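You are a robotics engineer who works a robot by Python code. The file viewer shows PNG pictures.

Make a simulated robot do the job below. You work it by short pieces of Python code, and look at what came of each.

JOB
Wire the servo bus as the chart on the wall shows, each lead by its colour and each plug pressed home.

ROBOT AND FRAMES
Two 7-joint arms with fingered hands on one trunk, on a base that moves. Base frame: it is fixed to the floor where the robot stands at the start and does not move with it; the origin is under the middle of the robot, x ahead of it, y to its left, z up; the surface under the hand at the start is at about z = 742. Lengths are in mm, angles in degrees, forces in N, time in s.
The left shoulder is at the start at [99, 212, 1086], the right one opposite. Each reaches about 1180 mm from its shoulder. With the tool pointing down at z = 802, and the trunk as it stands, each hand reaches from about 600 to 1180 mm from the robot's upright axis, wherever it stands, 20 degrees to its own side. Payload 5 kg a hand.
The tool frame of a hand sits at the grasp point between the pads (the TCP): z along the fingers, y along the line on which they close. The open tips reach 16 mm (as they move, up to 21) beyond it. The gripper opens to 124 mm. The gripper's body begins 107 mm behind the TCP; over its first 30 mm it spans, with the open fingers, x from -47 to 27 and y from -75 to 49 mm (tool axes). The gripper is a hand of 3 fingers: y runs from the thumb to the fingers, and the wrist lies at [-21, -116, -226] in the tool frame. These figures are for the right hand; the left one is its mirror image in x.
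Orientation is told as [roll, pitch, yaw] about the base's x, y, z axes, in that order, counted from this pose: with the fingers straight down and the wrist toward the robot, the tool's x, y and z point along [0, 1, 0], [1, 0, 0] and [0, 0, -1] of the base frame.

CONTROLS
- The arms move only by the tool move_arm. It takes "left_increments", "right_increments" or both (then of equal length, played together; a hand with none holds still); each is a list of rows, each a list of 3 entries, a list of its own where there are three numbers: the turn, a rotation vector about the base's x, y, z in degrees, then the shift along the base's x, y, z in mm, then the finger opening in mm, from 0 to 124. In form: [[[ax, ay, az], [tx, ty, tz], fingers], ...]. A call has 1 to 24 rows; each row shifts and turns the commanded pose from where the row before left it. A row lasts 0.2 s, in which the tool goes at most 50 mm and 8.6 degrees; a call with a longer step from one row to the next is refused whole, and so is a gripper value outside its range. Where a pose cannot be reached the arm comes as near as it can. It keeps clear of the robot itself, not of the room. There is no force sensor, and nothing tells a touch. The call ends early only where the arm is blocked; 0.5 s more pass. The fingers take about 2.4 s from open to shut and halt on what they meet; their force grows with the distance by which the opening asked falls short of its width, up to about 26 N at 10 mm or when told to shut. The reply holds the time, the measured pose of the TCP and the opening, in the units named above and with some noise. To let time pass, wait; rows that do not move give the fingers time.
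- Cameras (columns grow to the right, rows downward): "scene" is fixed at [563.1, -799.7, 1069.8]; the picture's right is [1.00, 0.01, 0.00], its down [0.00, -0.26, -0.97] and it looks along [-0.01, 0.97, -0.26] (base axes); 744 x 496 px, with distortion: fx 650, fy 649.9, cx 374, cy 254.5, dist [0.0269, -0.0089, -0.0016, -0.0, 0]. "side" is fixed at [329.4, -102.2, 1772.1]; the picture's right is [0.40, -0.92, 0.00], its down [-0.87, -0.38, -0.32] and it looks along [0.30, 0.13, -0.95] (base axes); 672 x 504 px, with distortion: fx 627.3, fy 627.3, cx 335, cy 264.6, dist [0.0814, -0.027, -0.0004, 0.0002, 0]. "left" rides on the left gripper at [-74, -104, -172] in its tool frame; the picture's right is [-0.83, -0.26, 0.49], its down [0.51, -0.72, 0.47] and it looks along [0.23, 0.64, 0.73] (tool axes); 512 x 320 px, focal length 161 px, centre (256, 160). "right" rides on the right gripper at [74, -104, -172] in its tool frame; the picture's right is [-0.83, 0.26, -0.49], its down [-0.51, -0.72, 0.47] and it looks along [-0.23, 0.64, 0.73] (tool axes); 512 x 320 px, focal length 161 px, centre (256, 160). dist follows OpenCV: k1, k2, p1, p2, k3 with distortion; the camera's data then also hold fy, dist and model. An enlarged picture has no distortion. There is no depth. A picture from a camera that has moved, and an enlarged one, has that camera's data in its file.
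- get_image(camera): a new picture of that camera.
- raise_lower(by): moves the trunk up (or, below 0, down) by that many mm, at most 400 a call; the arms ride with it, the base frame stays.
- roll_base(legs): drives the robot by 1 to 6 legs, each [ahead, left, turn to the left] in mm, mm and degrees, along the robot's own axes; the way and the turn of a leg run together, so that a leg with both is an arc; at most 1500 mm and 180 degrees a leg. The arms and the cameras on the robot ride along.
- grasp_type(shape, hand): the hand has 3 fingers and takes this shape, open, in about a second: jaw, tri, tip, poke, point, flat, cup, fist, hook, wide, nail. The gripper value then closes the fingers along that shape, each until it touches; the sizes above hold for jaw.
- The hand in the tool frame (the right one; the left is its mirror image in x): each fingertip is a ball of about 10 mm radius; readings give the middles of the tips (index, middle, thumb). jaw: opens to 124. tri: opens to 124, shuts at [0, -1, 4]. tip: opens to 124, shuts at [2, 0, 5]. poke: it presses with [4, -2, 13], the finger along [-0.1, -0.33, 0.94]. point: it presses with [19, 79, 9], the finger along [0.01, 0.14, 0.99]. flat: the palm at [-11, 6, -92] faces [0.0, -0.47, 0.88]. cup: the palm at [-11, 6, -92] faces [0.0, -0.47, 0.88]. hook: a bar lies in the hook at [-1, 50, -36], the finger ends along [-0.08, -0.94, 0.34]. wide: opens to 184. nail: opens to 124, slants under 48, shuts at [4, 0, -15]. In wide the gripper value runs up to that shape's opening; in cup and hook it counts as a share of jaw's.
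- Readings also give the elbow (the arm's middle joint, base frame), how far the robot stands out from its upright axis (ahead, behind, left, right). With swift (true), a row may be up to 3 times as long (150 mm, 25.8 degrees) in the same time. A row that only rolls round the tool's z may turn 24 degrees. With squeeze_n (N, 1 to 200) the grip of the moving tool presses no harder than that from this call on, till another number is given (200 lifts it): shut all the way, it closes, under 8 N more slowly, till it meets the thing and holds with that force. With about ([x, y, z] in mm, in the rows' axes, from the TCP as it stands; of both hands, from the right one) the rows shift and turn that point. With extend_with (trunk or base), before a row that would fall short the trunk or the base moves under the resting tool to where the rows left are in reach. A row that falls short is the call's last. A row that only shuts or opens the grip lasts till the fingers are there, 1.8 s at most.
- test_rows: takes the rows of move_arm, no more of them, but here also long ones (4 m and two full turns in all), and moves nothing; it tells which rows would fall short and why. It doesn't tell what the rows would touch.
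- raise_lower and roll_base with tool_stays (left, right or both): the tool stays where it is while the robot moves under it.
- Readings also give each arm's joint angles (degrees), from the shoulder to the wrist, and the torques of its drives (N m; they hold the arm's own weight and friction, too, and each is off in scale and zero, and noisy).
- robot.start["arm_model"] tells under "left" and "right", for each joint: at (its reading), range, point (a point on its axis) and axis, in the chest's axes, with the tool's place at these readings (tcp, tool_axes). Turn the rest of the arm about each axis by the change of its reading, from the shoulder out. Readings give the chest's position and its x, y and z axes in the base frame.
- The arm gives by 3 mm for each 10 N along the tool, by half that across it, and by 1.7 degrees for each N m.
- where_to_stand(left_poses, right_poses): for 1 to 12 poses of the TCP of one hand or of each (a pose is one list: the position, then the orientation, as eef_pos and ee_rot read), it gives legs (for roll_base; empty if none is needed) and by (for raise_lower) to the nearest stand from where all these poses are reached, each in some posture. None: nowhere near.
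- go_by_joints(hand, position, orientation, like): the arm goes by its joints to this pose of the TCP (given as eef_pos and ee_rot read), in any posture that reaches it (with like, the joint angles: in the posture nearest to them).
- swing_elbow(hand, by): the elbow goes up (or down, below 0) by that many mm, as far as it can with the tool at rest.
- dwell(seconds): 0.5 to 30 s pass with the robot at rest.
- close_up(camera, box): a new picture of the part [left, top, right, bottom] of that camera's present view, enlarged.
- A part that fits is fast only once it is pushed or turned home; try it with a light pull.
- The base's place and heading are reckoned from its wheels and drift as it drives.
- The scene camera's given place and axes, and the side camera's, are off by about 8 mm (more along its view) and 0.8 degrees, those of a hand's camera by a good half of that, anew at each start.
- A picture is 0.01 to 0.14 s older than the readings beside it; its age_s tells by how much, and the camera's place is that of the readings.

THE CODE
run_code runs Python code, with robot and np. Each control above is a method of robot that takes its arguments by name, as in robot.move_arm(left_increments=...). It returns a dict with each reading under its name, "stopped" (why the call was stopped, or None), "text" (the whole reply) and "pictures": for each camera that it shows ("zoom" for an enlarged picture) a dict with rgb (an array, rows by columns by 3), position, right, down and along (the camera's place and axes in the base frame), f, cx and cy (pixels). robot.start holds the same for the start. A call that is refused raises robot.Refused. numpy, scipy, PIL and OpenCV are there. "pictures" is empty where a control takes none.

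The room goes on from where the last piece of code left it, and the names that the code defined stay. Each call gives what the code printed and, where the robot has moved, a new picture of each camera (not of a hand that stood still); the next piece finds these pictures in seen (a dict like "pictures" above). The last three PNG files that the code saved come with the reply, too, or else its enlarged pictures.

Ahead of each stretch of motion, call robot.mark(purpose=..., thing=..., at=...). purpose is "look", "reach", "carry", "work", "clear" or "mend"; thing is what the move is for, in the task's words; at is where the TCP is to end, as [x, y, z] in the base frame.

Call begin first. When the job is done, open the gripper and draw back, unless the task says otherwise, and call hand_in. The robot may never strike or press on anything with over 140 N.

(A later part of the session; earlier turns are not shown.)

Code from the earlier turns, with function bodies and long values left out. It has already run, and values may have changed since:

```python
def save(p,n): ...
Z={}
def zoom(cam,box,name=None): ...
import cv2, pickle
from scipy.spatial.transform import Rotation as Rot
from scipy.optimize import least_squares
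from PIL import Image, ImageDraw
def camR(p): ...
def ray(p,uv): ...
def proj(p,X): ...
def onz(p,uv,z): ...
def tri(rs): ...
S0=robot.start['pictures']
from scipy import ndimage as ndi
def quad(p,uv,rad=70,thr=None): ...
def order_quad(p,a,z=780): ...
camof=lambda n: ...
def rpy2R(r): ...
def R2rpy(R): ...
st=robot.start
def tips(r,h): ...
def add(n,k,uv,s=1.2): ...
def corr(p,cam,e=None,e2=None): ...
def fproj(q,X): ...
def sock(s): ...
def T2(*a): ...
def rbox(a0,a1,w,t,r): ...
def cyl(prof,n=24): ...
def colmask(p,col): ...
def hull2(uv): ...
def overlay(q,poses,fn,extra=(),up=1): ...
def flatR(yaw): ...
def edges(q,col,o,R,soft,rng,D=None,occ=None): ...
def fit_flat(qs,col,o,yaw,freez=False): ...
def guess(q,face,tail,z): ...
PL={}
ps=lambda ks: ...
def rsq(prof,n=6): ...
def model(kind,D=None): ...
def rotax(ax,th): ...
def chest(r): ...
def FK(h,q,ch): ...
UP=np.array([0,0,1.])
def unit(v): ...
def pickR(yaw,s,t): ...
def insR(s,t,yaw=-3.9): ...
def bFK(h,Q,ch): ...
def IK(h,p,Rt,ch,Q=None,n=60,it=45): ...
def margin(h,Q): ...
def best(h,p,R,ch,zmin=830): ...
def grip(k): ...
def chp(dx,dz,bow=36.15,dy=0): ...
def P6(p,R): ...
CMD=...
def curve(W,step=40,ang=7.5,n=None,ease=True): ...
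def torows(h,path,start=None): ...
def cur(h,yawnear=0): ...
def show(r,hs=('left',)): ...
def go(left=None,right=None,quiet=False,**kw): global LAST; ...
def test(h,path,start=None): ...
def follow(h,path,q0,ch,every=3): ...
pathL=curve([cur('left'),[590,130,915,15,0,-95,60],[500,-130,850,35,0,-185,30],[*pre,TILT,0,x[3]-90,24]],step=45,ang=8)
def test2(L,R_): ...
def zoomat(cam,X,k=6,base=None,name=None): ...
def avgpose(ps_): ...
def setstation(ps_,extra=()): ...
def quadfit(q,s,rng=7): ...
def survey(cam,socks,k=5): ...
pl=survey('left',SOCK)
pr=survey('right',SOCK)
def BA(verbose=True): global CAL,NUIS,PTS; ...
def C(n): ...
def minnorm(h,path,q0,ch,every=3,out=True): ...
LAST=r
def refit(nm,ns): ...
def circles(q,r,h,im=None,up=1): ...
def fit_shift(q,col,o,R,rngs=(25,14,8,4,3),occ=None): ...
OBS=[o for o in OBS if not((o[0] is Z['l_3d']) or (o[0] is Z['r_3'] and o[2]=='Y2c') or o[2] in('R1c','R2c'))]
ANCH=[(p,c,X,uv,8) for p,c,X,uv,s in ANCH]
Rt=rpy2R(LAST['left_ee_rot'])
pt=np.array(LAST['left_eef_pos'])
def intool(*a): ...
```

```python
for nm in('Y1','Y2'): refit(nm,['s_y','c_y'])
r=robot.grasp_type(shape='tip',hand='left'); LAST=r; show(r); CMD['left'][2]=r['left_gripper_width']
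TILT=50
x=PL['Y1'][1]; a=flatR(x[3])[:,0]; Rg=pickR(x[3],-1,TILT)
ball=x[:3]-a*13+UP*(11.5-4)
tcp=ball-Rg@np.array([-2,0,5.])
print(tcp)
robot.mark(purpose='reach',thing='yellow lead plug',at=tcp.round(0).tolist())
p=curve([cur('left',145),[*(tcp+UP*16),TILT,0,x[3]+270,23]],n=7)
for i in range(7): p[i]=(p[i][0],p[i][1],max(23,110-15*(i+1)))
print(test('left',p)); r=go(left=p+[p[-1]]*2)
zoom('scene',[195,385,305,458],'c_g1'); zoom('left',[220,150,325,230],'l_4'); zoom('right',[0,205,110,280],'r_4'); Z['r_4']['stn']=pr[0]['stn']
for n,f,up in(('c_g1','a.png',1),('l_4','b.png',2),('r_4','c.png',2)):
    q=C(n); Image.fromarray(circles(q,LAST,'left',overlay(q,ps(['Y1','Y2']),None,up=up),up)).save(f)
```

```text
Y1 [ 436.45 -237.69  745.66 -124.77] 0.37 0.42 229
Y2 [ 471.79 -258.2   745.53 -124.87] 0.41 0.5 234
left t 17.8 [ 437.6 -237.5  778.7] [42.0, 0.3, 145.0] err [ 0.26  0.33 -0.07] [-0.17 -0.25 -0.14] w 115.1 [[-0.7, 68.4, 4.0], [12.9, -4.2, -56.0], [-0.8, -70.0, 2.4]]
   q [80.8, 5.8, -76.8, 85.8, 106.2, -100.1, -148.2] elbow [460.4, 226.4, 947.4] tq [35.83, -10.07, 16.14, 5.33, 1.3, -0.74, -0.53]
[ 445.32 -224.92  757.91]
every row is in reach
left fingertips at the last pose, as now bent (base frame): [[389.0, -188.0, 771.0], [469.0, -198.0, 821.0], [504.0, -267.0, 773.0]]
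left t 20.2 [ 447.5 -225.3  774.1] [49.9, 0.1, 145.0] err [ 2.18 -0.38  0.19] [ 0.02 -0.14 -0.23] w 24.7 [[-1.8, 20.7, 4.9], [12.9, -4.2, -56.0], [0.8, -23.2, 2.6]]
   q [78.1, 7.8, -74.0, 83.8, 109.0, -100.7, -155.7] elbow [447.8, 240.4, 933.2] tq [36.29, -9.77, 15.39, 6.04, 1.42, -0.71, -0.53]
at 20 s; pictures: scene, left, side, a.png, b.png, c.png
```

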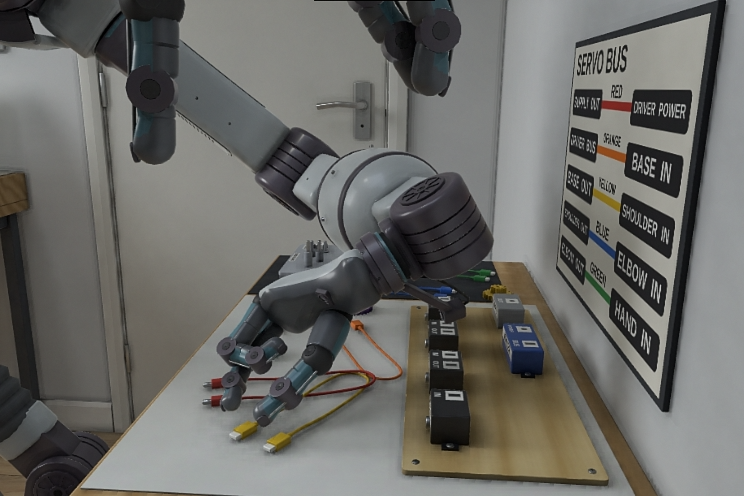

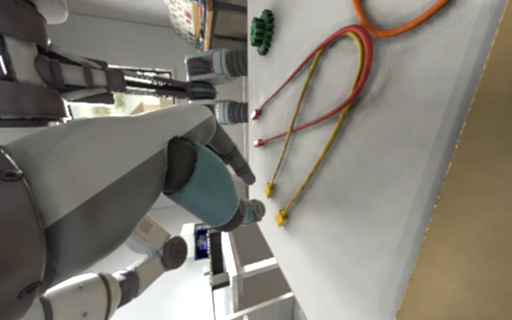

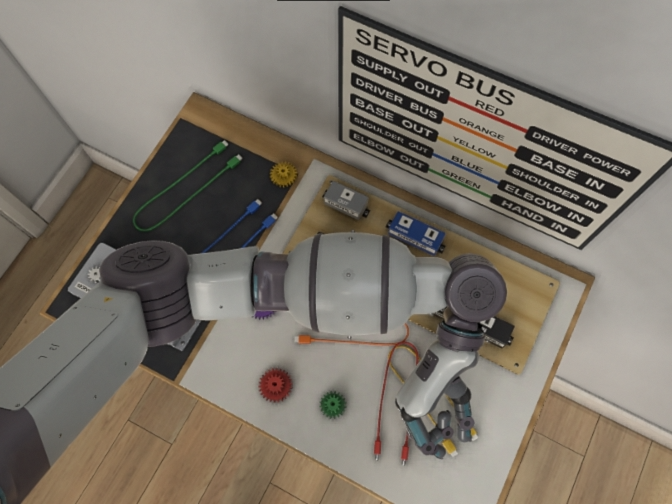

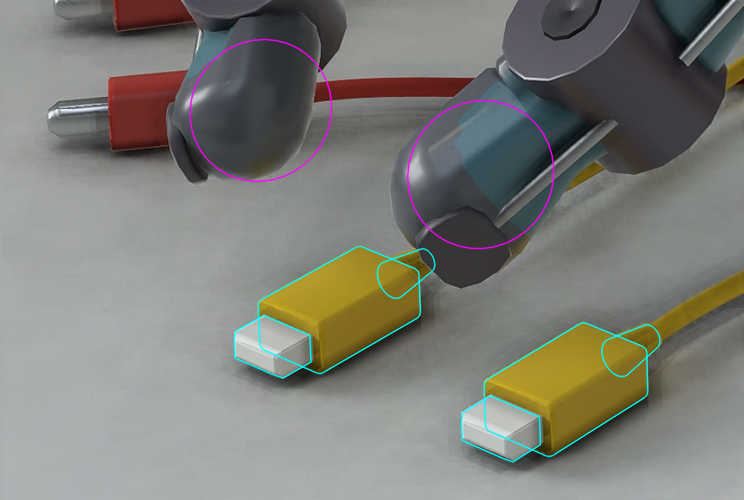

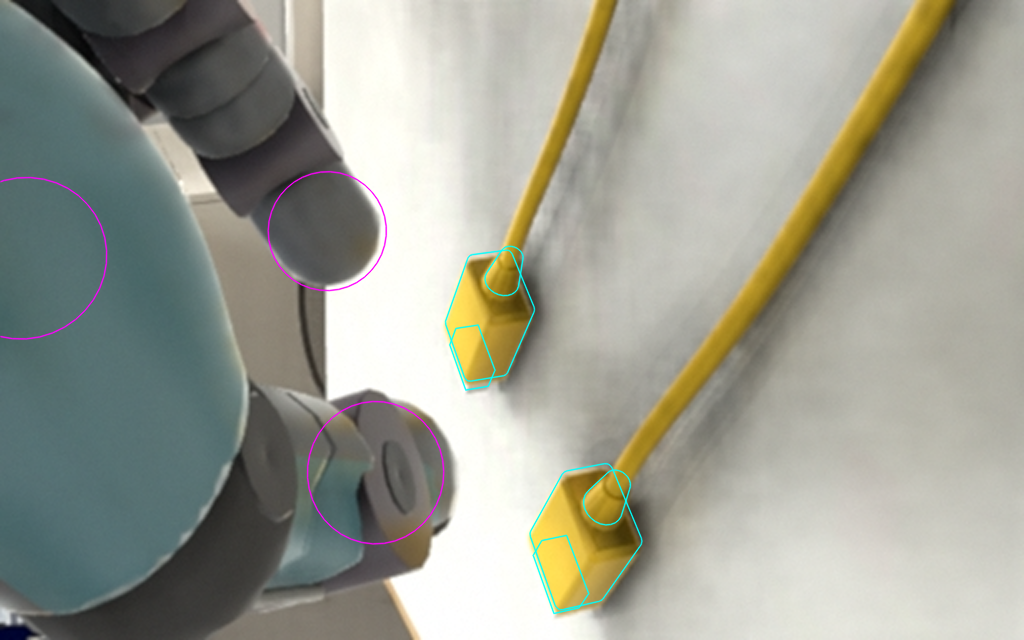

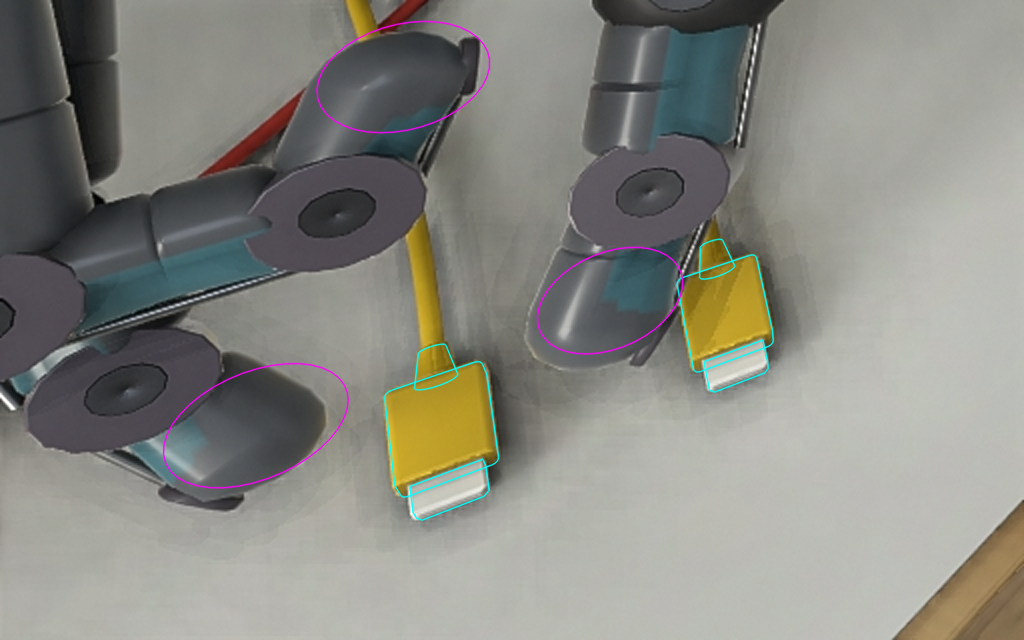

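```python
def campose(h):
    p=robot.get_image(camera=h)['pictures'][h]; return p
# tool pose from the hand camera's given place
p0=S0['left']; Rt0=rpy2R(st['left_ee_rot']); 
CT={}
for h in('left','right'):
    p0=S0[h]; Rt0=rpy2R(st[h+'_ee_rot']); CT[h]=((p0['position']-np.array(st[h+'_eef_pos']))@Rt0, camR(p0)@Rt0); print(h,CT[h])
def toolfromcam(p,h):
    R=camR(p).T@CT[h][1]; return p['position']-R@CT[h][0],R
pp,RR=toolfromcam(Z['l_4'],'left'); print(pp,R2rpy(RR),CMD['left'][0])
pp,RR=toolfromcam(seen['left'],'left'); print(pp,R2rpy(RR))
zoom('scene',[212,378,288,428],'c_g2'); zoom('side',[410,400,490,460],'s_g2'); zoom('right',[15,222,85,268],'r_5'); Z['r_5']['stn']=pr[0]['stn']
```

```text
left (array([ -76.  , -104.9 , -172.65]), array([[-0.83, -0.26,  0.49],
       [ 0.51, -0.72,  0.47],
       [ 0.23,  0.64,  0.73]]))
right (array([  74.3 , -103.4 , -172.15]), array([[-0.83,  0.26, -0.49],
       [-0.51, -0.72,  0.47],
       [-0.23,  0.64,  0.73]]))
[ 443.57 -225.98  775.22] [ 49.87   0.01 144.93] [ 445.32 -224.92  773.91]
[ 443.57 -225.98  775.22] [ 49.87   0.01 144.93]
at 20 s; pictures: 113_zoom.png, 114_zoom.png, 115_zoom.png
```

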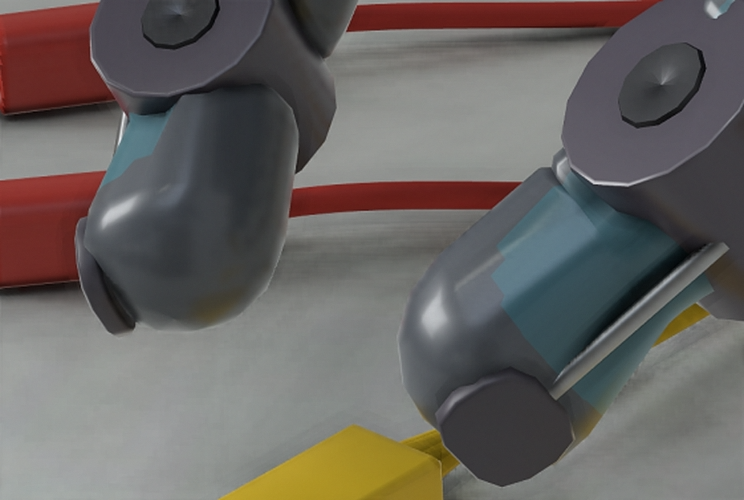

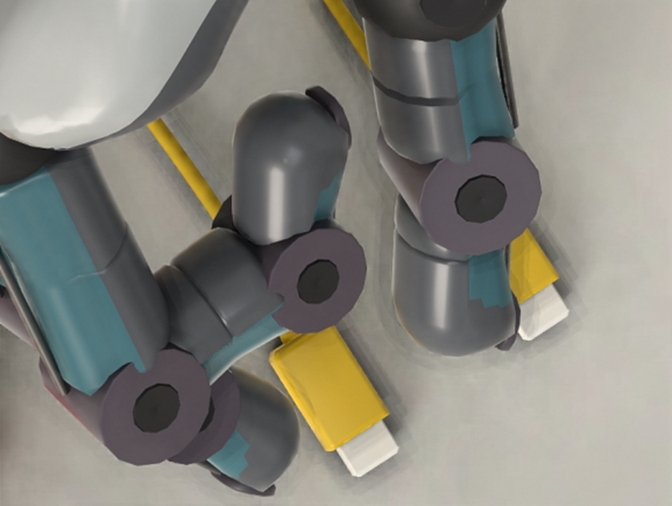

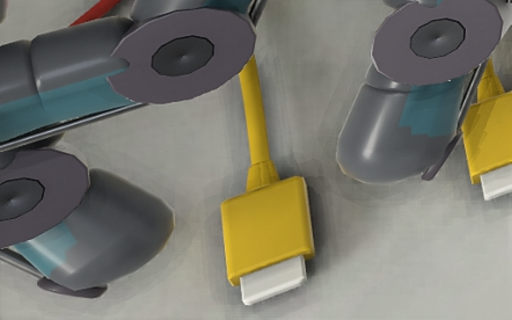

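```python
CT={'left':[np.array([-74.2,-103.7,-172.2]),CT['left'][1]],'right':[np.array([74.2,-103.7,-172.2]),CT['right'][1]]}
pt,Rt=toolfromcam(Z['l_4'],'left'); print(pt,R2rpy(Rt),CMD['left'][0])
print(toolfromcam(Z['l_3'],'left')[0],pathL[-1][0],toolfromcam(pl[0],'left')[0],pathL[14][0],toolfromcam(S0['left'],'left')[0],toolfromcam(pr[0],'right')[0])
print('index nail front',intool('c_g2',(127,331),'s_g2',(272,491),'r_5',(103,290)))
print('thumb nail centre',intool('c_g2',(507,429),'r_5',(437,160)))
print('thumb ball',intool('c_g2',(505,346),'s_g2',(455,296),'l_4',(190,236)))
print('index ball',intool('c_g2',(181,236),'l_4',(161,116),'s_g2',(246,438)))
print('thumb knuckle',intool('c_g2',(662,84),'s_g2',(480,198),'r_5',(437,39)))
print('index knuckle',intool('c_g2',(180,10),'r_5',(13,200)))
# nail disc plane of the thumb: lowest point of its outline
T=np.array(LAST['left_fingertips']); print(pt+T@Rt.T)
```

```text
[ 445.41 -225.44  774.13] [ 49.87   0.01 144.93] [ 445.32 -224.92  773.91]
[ 437.39 -236.31  778.82] [ 437.34 -237.83  778.77] [573.62  77.9  903.1 ] [572.86  79.34 902.85] [ 700.1   423.8  1000.35] [ 520.5 -451.4 1058.7]
index nail front (array([-1.1, 21.9, 17.1]), array([1.5, 1.6, 0.9]), array([ 420.4, -223. ,  762.3]))
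thumb nail centre (array([  0.5, -29.1,  12.4]), array([0.7, 0.7]), array([ 463.6, -250.2,  766.5]))
thumb ball (array([ -0. , -23.9,   4.3]), array([0.4, 0.5, 0.4]), array([ 463.1, -241.8,  771.4]))
index ball (array([-1.3, 21.3,  6.1]), array([0.4, 0.7, 0.8]), array([ 425.8, -216.3,  769.2]))
thumb knuckle (array([ 10.2, -32.5, -21.2]), array([0.2, 0.2, 0.3]), array([ 477.6, -236.2,  795.6]))
index knuckle (array([  7.3,  29.5, -12.6]), array([0.2, 0.2]), array([ 424.1, -204.5,  787.8]))
[[ 426.98 -215.66  769.59]
 [ 468.67 -199.6   820.09]
 [ 462.96 -240.81  773.07]]
at 20 s; pictures: none, as the robot has not moved
```

```python
def graspPose(h,x,s,t,back=15,zmat=None,roll=3,press=0.8):
    """x: plug face x,y,z,yaw. tips level, nails just on the mat"""
    a=flatR(x[3])[:,0]; R=pickR(x[3],s,t); R=Rot.from_rotvec(np.radians(roll*s)*a).as_matrix()@R
    m=1 if h=='left' else -1
    idx=np.array([-1.8*m,17,4.9]); th=np.array([0.8*m,-19,2.6]); mid=(idx+th)/2; mid[1]=-0.5
    tcp=x[:3]-a*back-R@mid
    low=min((R@idx)[2]-10.6,(R@th)[2]-11.6)
    tcp[2]=zmat-low-press
    return tcp,R
def rpyn(R,yaw):
    e=R2rpy(R); e[2]+=360*np.round((yaw-e[2])/360); return e
def lin(h,p,R=None,g=None,n=3,start=None):
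    p0,R0_,g0=start or CMD[h]; R=R0_ if R is None else R; g=g0 if g is None else g
    rv=Rot.from_matrix(R@R0_.T).as_rotvec(); w=np.ones(n)
    if n>=3: w[-1]=.5
    return [(p0+(p-p0)*f,Rot.from_rotvec(rv*f).as_matrix()@R0_,g0+(g-g0)*f) for f in np.cumsum(w)/w.sum()]
def pose(h):
    p=robot.get_image(camera=h)['pictures'][h]; return toolfromcam(p,h)
def err(h):
    p,R=pose(h); print(h,'cam-pose',p,'err',p-CMD[h][0],np.degrees(Rot.from_matrix(R@CMD[h][1].T).as_rotvec())); return p,R
ZM=741.6
tcp,Rg=graspPose('left',PL['Y1'][1],-1,50,zmat=ZM); print(tcp,R2rpy(Rg),CMD['left'][0])
robot.mark(purpose='reach',thing='yellow lead plug',at=tcp.round(0).tolist())
p=lin('left',tcp,Rg,21,n=4)
go(left=p); err('left')
zoom('scene',[205,395,300,458],'c_g3')
go(left=[(tcp,Rg,0)],squeeze_n=20); err('left')
zoom('scene',[205,395,300,458],'c_g4'); zoom('right',[15,222,85,268],'r_6')
```

```text
[ 446.17 -223.07  755.03] [ 50.    -3.   145.23] [ 445.32 -224.92  773.91]
left t 21.4 [ 447.2 -223.5  756.1] [50.1, -2.8, 145.0] err [ 1.03 -0.43  1.07] [-0.2  -0.11 -0.23] w 20.5 [[-2.2, 19.7, 5.4], [12.9, -4.2, -56.0], [0.7, -20.9, 3.3]]
   q [77.8, 6.8, -75.1, 80.2, 110.1, -101.6, -156.8] elbow [447.7, 233.9, 928.6] tq [34.88, -8.87, 14.16, 5.65, 0.98, -0.76, -0.43]
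left cam-pose [ 446.83 -223.24  756.56] err [ 0.65 -0.17  1.53] [-0.11 -0.11 -0.37]
left t 22.1 [ 446.5 -223.1  757.3] [50.1, -3.0, 145.0] err [ 0.33 -0.03  2.27] [-0.08  0.06 -0.23] w 5.2 [[-1.5, 15.1, 6.8], [12.9, -4.2, -56.0], [-0.1, -15.2, 4.1]]
   q [77.8, 6.9, -75.1, 80.2, 110.2, -101.7, -156.7] elbow [448.4, 234.0, 931.5] tq [34.88, -9.24, 14.2, 4.17, 0.37, -0.52, -0.41]
left cam-pose [ 446.16 -224.8   756.75] err [-0.01 -1.73  1.72] [-0.14 -0.   -0.42]
at 22 s; pictures: scene, left, side, 118_zoom.png, 121_zoom.png, 122_zoom.png
```

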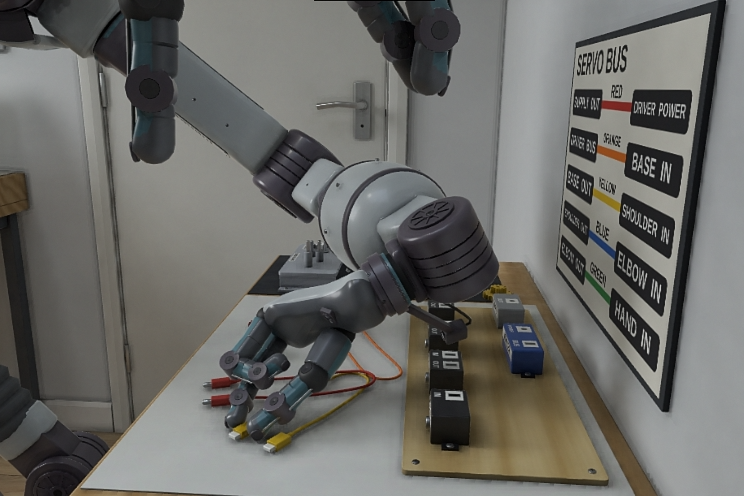

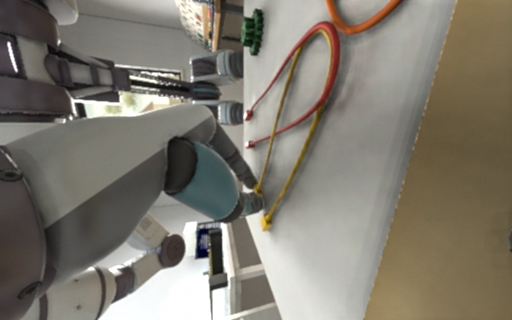

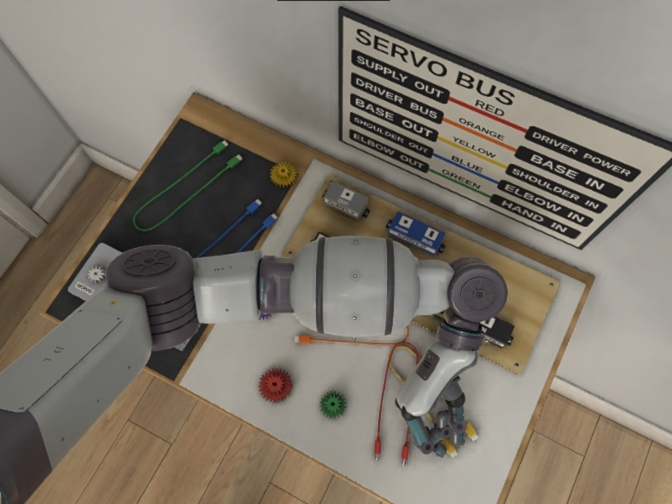

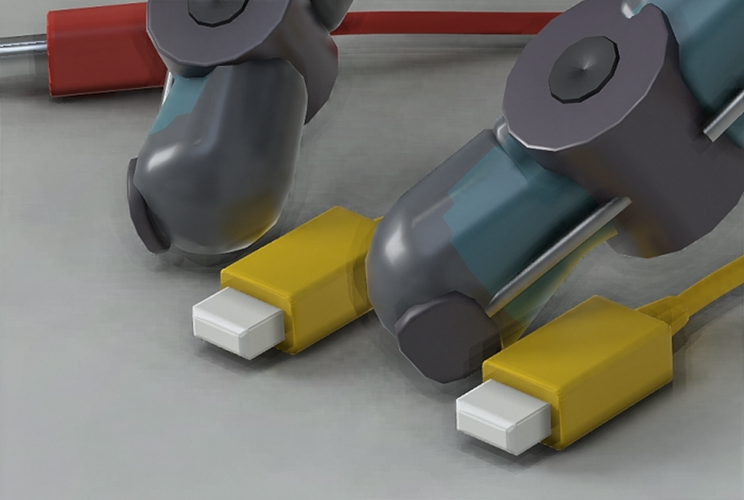

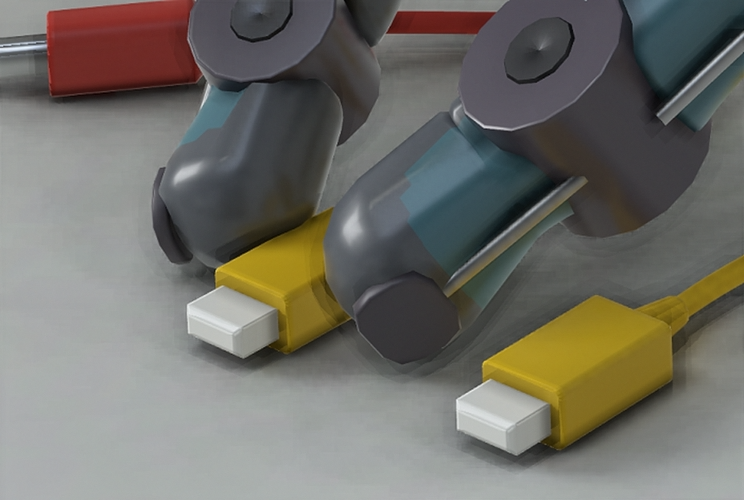

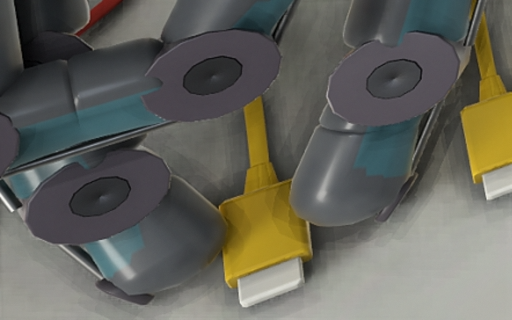

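```python
robot.mark(purpose='carry',thing='yellow lead plug',at=[657,-40,810])
go(left=lin('left',tcp+UP*25+np.array([4,5,0]),n=4)); err('left')
zoom('scene',[205,372,305,439],'c_g5'); zoom('right',[5,215,85,268],'r_7'); zoom('left',[220,160,300,225],'l_5')
```

```text
left t 23.5 [ 451.7 -217.5  779.9] [50.0, -2.8, 145.0] err [ 1.53  0.57 -0.13] [-0.11 -0.16 -0.23] w 0.4 [[-3.5, 5.6, 4.8], [12.9, -4.2, -56.0], [0.1, -10.3, 4.0]]
   q [78.7, 7.6, -73.7, 82.2, 111.2, -102.6, -154.6] elbow [450.5, 241.1, 935.2] tq [35.88, -10.11, 15.46, 5.55, 1.53, -0.89, -0.56]
left cam-pose [ 451.86 -217.88  780.32] err [1.69 0.18 0.28] [-0.1  -0.15 -0.24]
at 24 s; pictures: scene, left, side, 126_zoom.png, 127_zoom.png, 128_zoom.png
```

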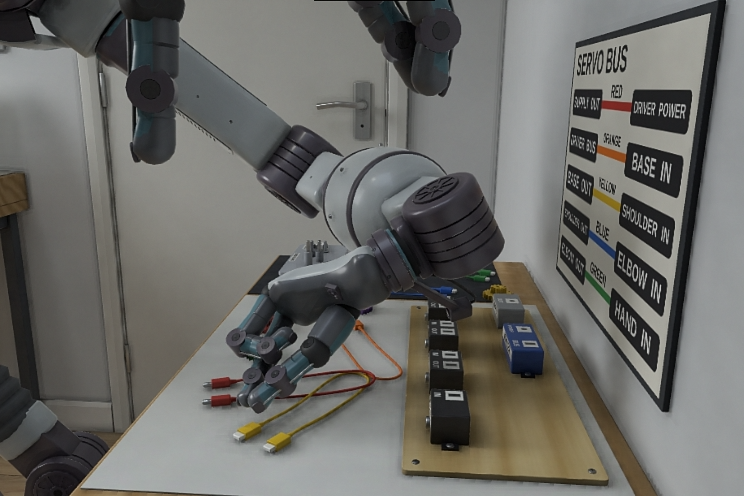

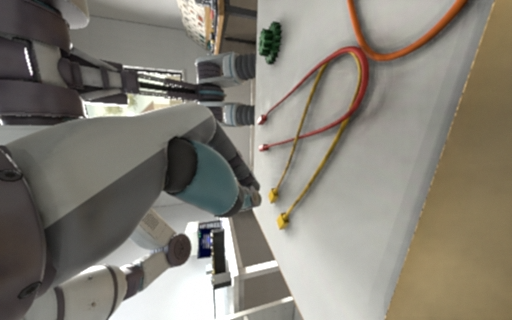

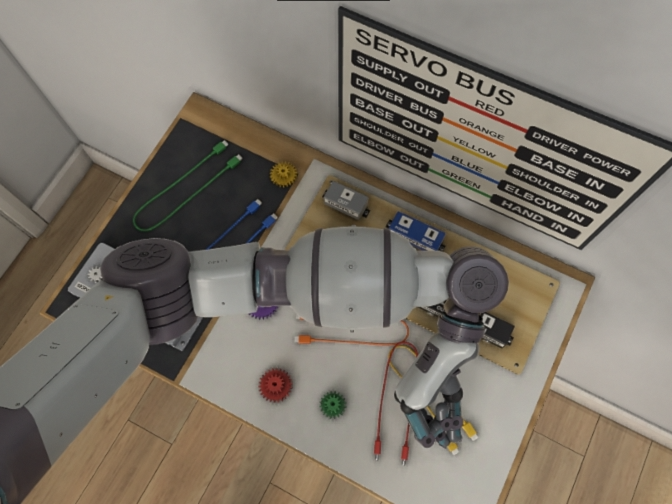

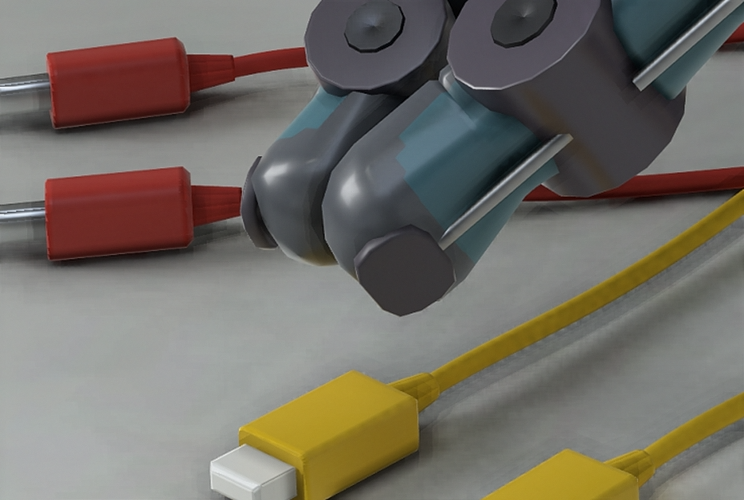

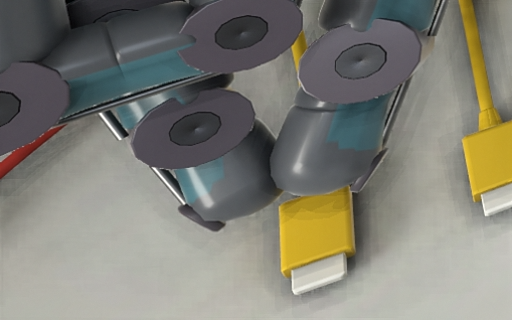

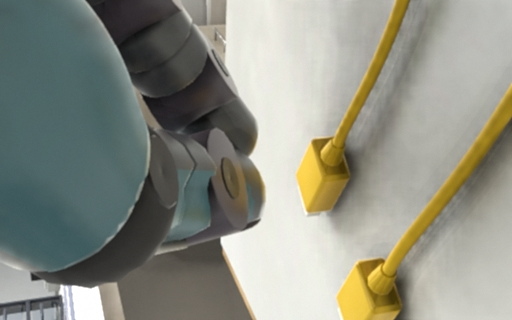

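```python
pt,Rt=toolfromcam(Z['l_3'],'left')
def onplane(n,uv,xt):
    o,d=ray(C(n),uv); o=(o-pt)@Rt; d=d@Rt; return o+d*(xt-o[0])/d[0]
for xt in(4,5.5,7): print('index knuckle nail shape',onplane('c_h3',(148,187),xt))
print('index nail front',onplane('c_h4',(152,300),-4.6),'back',onplane('c_h4',(60,232),-4.6))
print('thumb nail front',onplane('c_h4',(342,347),-3.1),onplane('c_h4',(342,347),0),'back',onplane('c_h4',(455,395),-3.1))
print('thumb nail front 3d',intool('c_h3',(356,370),'r_3',(229,196)),intool('c_h3',(240,340),'r_3',(115,238),'l_3',(147,114)))
zoom('scene',[222,412,298,462],'c_y2')
overlay(C('c_y2'),ps(['Y1','Y2']),'a.png')
```

```text
index knuckle nail shape [  4.    42.99 -21.13]
index knuckle nail shape [  5.5   41.5  -20.93]
index knuckle nail shape [  7.    40.01 -20.74]
index nail front [-4.6  14.06 -2.84] back [-4.6  30.05 -5.78]
thumb nail front [ -3.1  -13.24  -5.32] [  0.   -15.91  -5.02] back [ -3.1  -29.27  -5.03]
thumb nail front 3d (array([  0.5, -16.7,  -5.4]), array([0.1, 0.1]), array([ 452.9, -243.3,  783.2])) (array([-1.7, 15. , -3.7]), array([2.3, 1.2, 1.8]), array([ 427.3, -224.6,  780.4]))
at 24 s; pictures: a.png
```

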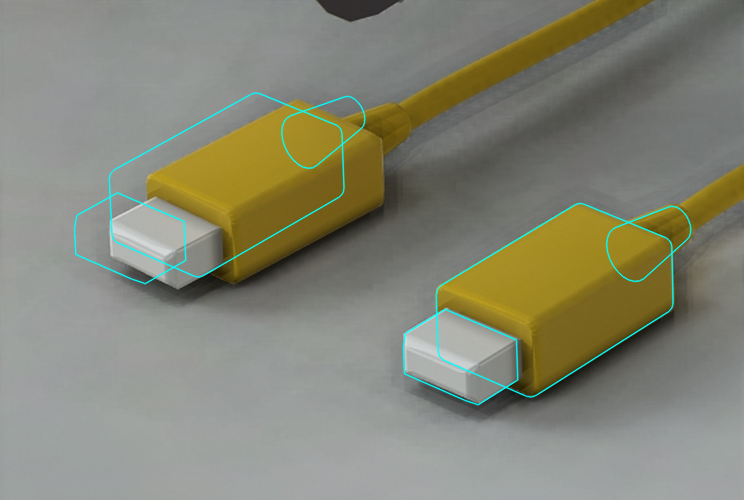

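```python
def nailPose(h,x,s,t,back=8,zmat=ZM,roll=3.5,press=1.0,lat=0):
    a=flatR(x[3])[:,0]; R=pickR(x[3],s,t); R=Rot.from_rotvec(np.radians(roll*s)*a).as_matrix()@R
    m=1 if h=='left' else -1
    idx=np.array([-4.6*m,17,-3.6]); th=np.array([-3.1*m,-17,-5.2]); mid=np.array([-3.8*m,0+lat,-4.0])
    tcp=x[:3]-a*back-R@mid
    low=min((R@idx)[2],(R@th)[2])-5.75*np.sin(np.radians(t))
    tcp[2]=zmat-low-press
    return tcp,R
tcp,Rg=nailPose('left',PL['Y2'][1],-1,48); print(tcp,R2rpy(Rg))
robot.mark(purpose='mend',thing='yellow lead plug',at=tcp.round(0).tolist())
r=robot.grasp_type(shape='nail',hand='left'); LAST=r; CMD['left'][2]=r['left_gripper_width']
p=lin('left',tcp+UP*18,Rg,n=8)
for i in range(8): p[i]=(p[i][0],p[i][1],max(20,110-13*(i+1)))
print(test('left',p+lin('left',tcp,Rg,20,n=1))); go(left=p+[p[-1]])
zoom('scene',[215,380,335,460],'c_g6')
go(left=lin('left',tcp,Rg,20,n=4)); err('left')
zoom('scene',[225,395,325,462],'c_g7'); zoom('right',[35,210,115,260],'r_8')
```

```text
[ 473.21 -256.16  744.84] [ 48.    -3.5  145.13]
every row is in reach
left fingertips at the last pose, as now bent (base frame): [[415.0, -218.0, 747.0], [499.0, -233.0, 792.0], [529.0, -297.0, 738.0]]
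left t 27.3 [ 473.4 -255.3  763.6] [48.2, -3.1, 145.0] err [0.19 0.86 0.76] [-0.39 -0.21 -0.11] w 22.5 [[-5.6, 19.2, -14.8], [12.9, -4.2, -56.0], [-2.8, -24.4, -15.8]]
   q [80.5, 1.6, -75.2, 72.9, 109.8, -103.4, -156.9] elbow [459.9, 190.4, 949.0] tq [37.27, -10.93, 15.18, 5.7, 1.32, -0.82, -0.49]
left t 28.6 [ 475.2 -257.9  747.7] [48.1, -3.5, 144.9] err [ 1.99 -1.74  2.86] [-0.08  0.06 -0.22] w 20.7 [[-4.7, 20.1, -15.1], [12.9, -4.2, -56.0], [-3.3, -20.9, -16.4]]
   q [79.9, 1.1, -75.5, 71.0, 108.9, -103.5, -158.4] elbow [456.4, 187.7, 939.8] tq [34.52, -9.95, 11.87, 3.93, 0.11, -0.91, -0.52]
left cam-pose [ 471.66 -257.57  748.49] err [-1.55 -1.41  3.65] [-0.02  0.09 -0.39]
at 29 s; pictures: scene, left, side, 134_zoom.png, 137_zoom.png, 138_zoom.png
```

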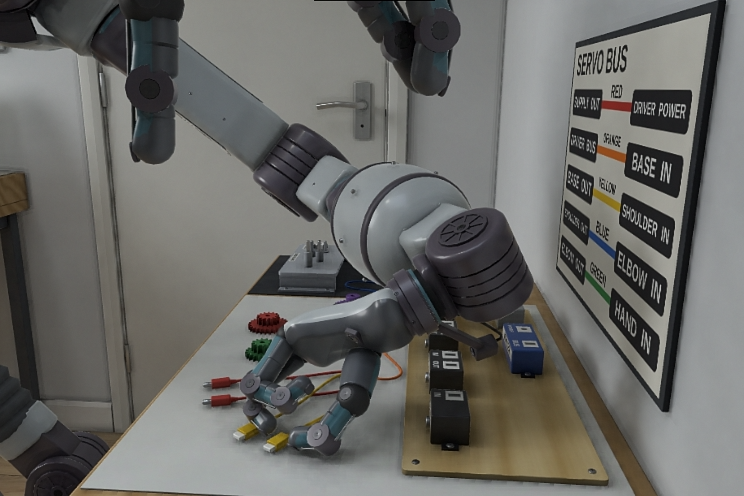

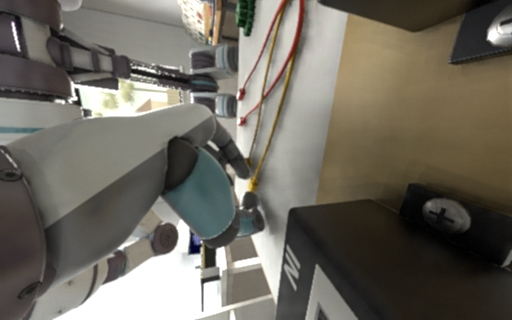

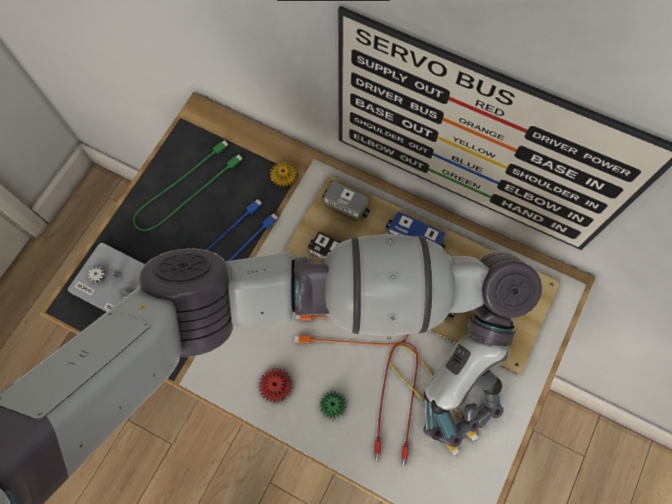

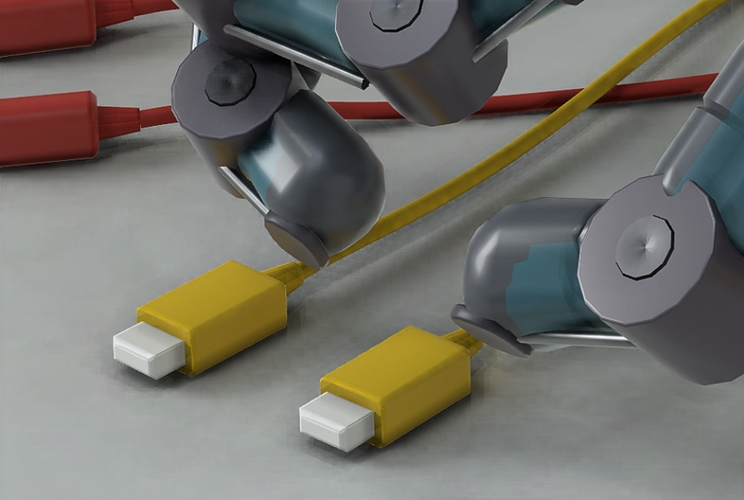

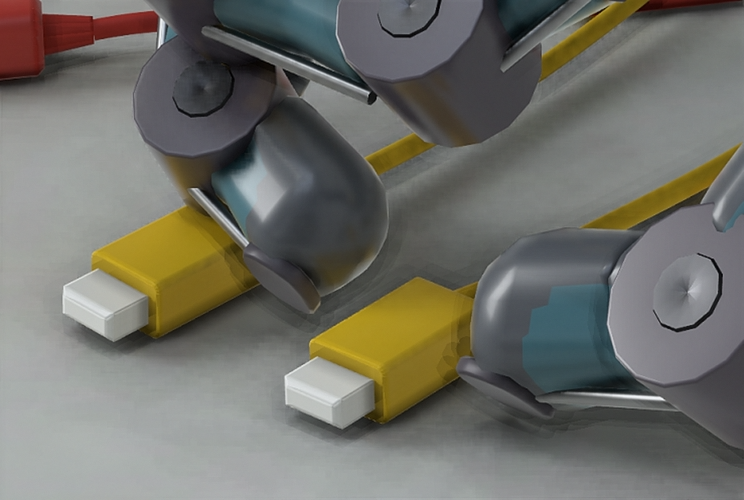

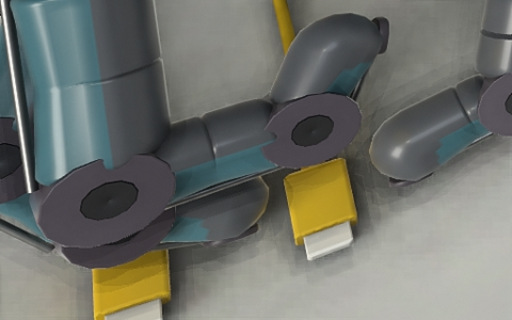

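```python
Z['r_8']['stn']=pr[0]['stn']
pt,Rt=np.array([473.3,-257.3,748.1]),rpy2R(LAST['left_ee_rot'])
print('thumb nail front',intool('c_g7',(460,363),'r_8',(390,181)))
print('thumb ball',intool('c_g7',(555,313),'r_8',(410,146)))
print('index nail front',intool('c_g7',(316,308),'r_8',(256,231)))
print('thumb knuckle',intool('c_g7',(687,292),'r_8',(520,104)))
zoom('left',[225,150,285,225],'l_6'); zoom('side',[425,400,505,460],'s_g3')
q=C('c_g7'); Image.fromarray(circles(q,dict(LAST,left_eef_pos=pt),'left',overlay(q,ps(['Y2']),None))).save('a.png')
Image.fromarray(Z['l_6']['rgb']).resize((1024,640),Image.BICUBIC).save('b.png');Image.fromarray(Z['s_g3']['rgb']).save('c.png')
```

```text
thumb nail front (array([ -0.5, -13.6,  -5.8]), array([0.5, 0.5]), array([ 487.3, -261.4,  750.8]))
thumb ball (array([ -2.5, -19.8, -15.3]), array([0.9, 0.9]), array([ 497.4, -258.2,  755.2]))
index nail front (array([-4.9, 13.7, -3.7]), array([0.7, 0.7]), array([ 465.5, -244.5,  747.7]))
thumb knuckle (array([ 11.4, -44.2, -22.4]), array([0.6, 0.6]), array([ 515.7, -276.1,  768.8]))
at 29 s; pictures: a.png, b.png, c.png
```

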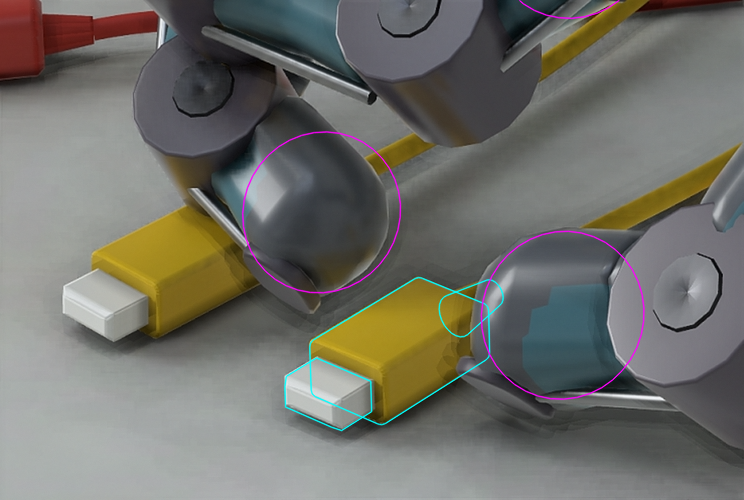

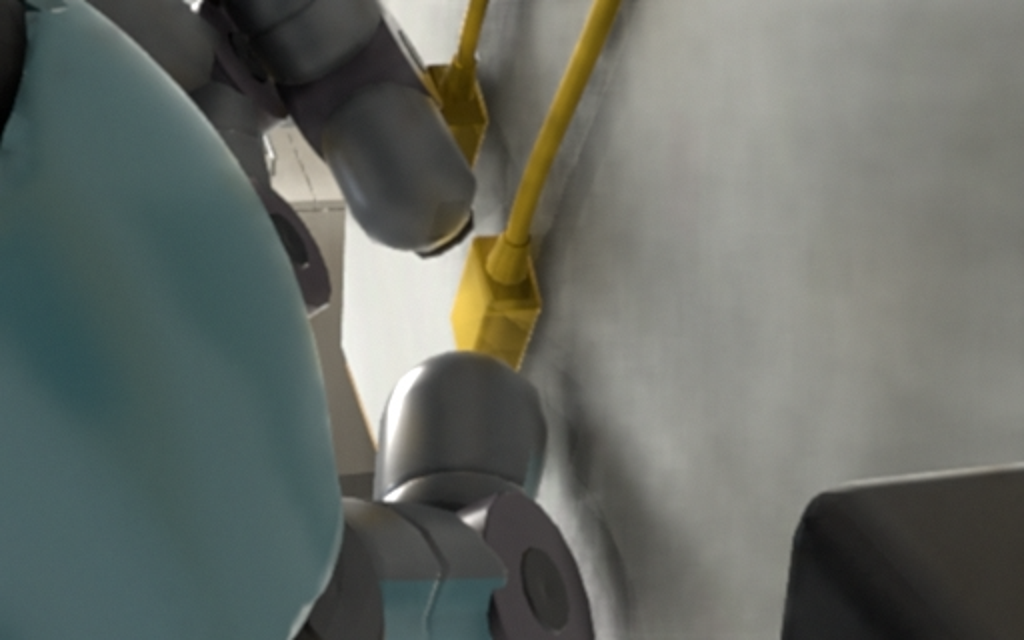

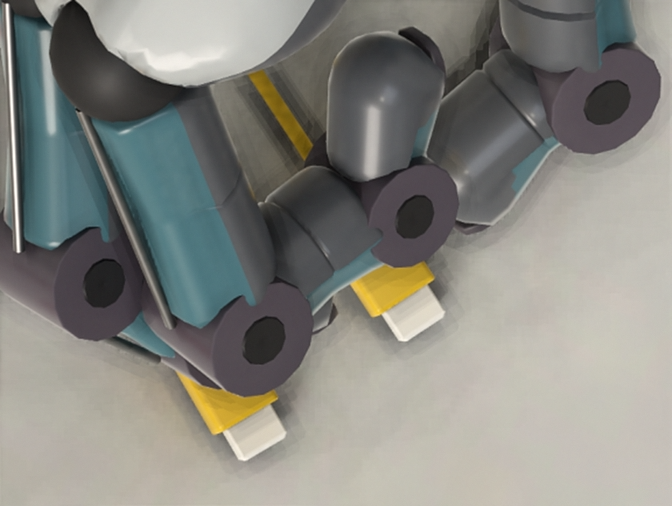

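```python
tcp,Rg=nailPose('left',PL['Y2'][1],-1,45,back=9); tcp[2]=746.3; print(tcp,CMD['left'][0])
robot.mark(purpose='reach',thing='yellow lead plug',at=tcp.round(0).tolist())
go(left=lin('left',tcp,Rg,20,n=2)+[(tcp,Rg,0)],squeeze_n=5); err('left')
zoom('scene',[225,395,325,462],'c_g8'); zoom('right',[35,210,115,260],'r_9'); zoom('left',[225,150,285,225],'l_7')
```

```text
[ 473.77 -255.33  746.3 ] [ 473.21 -256.16  744.84]
left t 30.7 [ 475.3 -256.2  747.6] [44.7, -3.8, 145.1] err [ 1.53 -0.87  1.3 ] [ 0.42  0.07 -0.04] w 5.3 [[-5.6, 10.2, -13.5], [12.2, -4.7, -59.9], [-2.7, -15.6, -15.9]]
   q [81.1, 0.8, -77.1, 71.4, 108.3, -103.1, -156.1] elbow [463.3, 185.6, 951.4] tq [35.92, -10.79, 14.27, 5.17, 0.86, -0.71, -0.55]
left cam-pose [ 473.09 -256.49  747.69] err [-0.69 -1.15  1.39] [ 0.37  0.08 -0.23]
at 31 s; pictures: scene, left, side, 144_zoom.png, 145_zoom.png, 146_zoom.png
```

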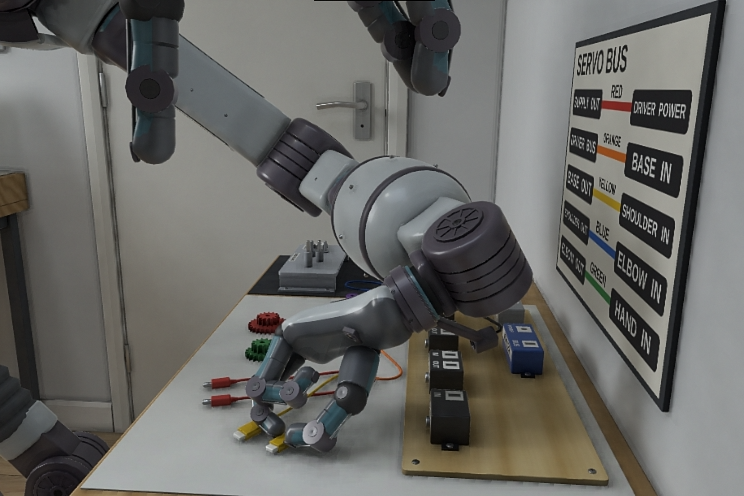

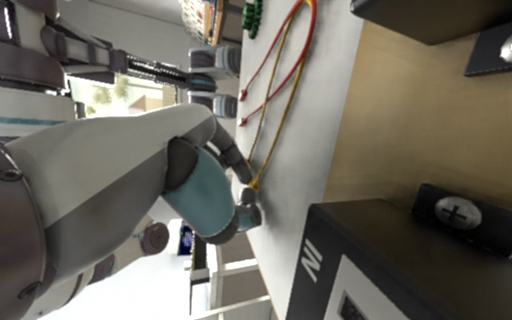

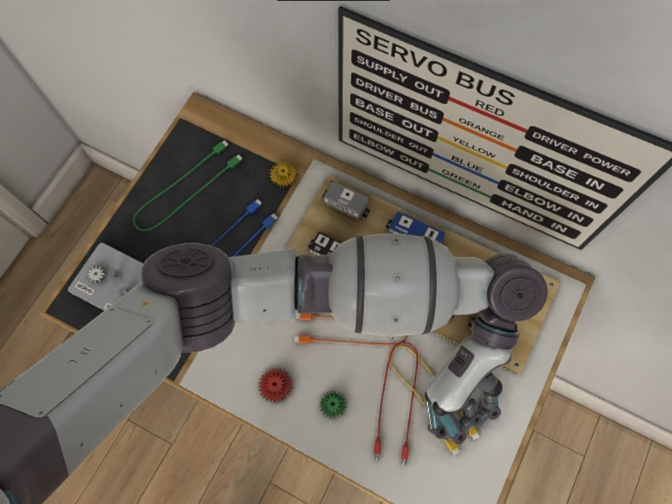

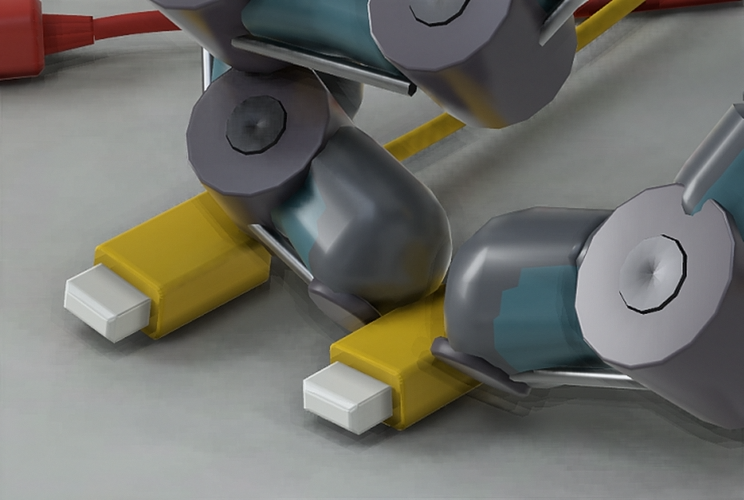

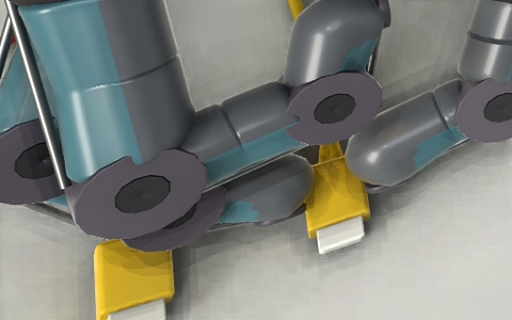

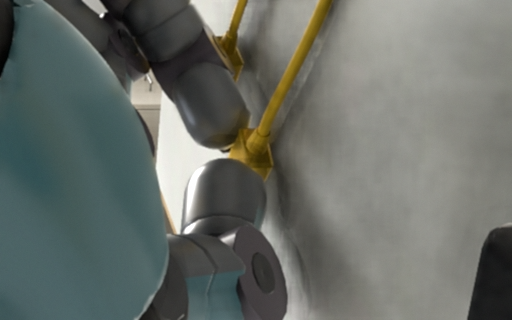

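```python
robot.mark(purpose='carry',thing='yellow lead plug',at=[657,-40,810])
go(left=lin('left',tcp+UP*16,n=2))
zoom('scene',[225,385,325,452],'c_g9'); zoom('right',[30,205,110,255],'r_10'); zoom('left',[225,150,285,225],'l_8')
```

```text
left t 32.3 [ 475.5 -255.4  762.8] [45.0, -3.6, 145.2] err [ 1.73 -0.07  0.5 ] [0.06 0.08 0.07] w 2.7 [[-6.0, 8.0, -14.4], [13.0, -4.4, -65.1], [-3.3, -13.2, -17.7]]
   q [81.5, 1.2, -76.2, 73.0, 108.9, -103.5, -154.6] elbow [465.0, 187.5, 952.6] tq [37.23, -11.98, 15.41, 5.09, 1.45, -1.03, -0.56]
at 32 s; pictures: scene, left, side, 149_zoom.png, 150_zoom.png, 151_zoom.png
```

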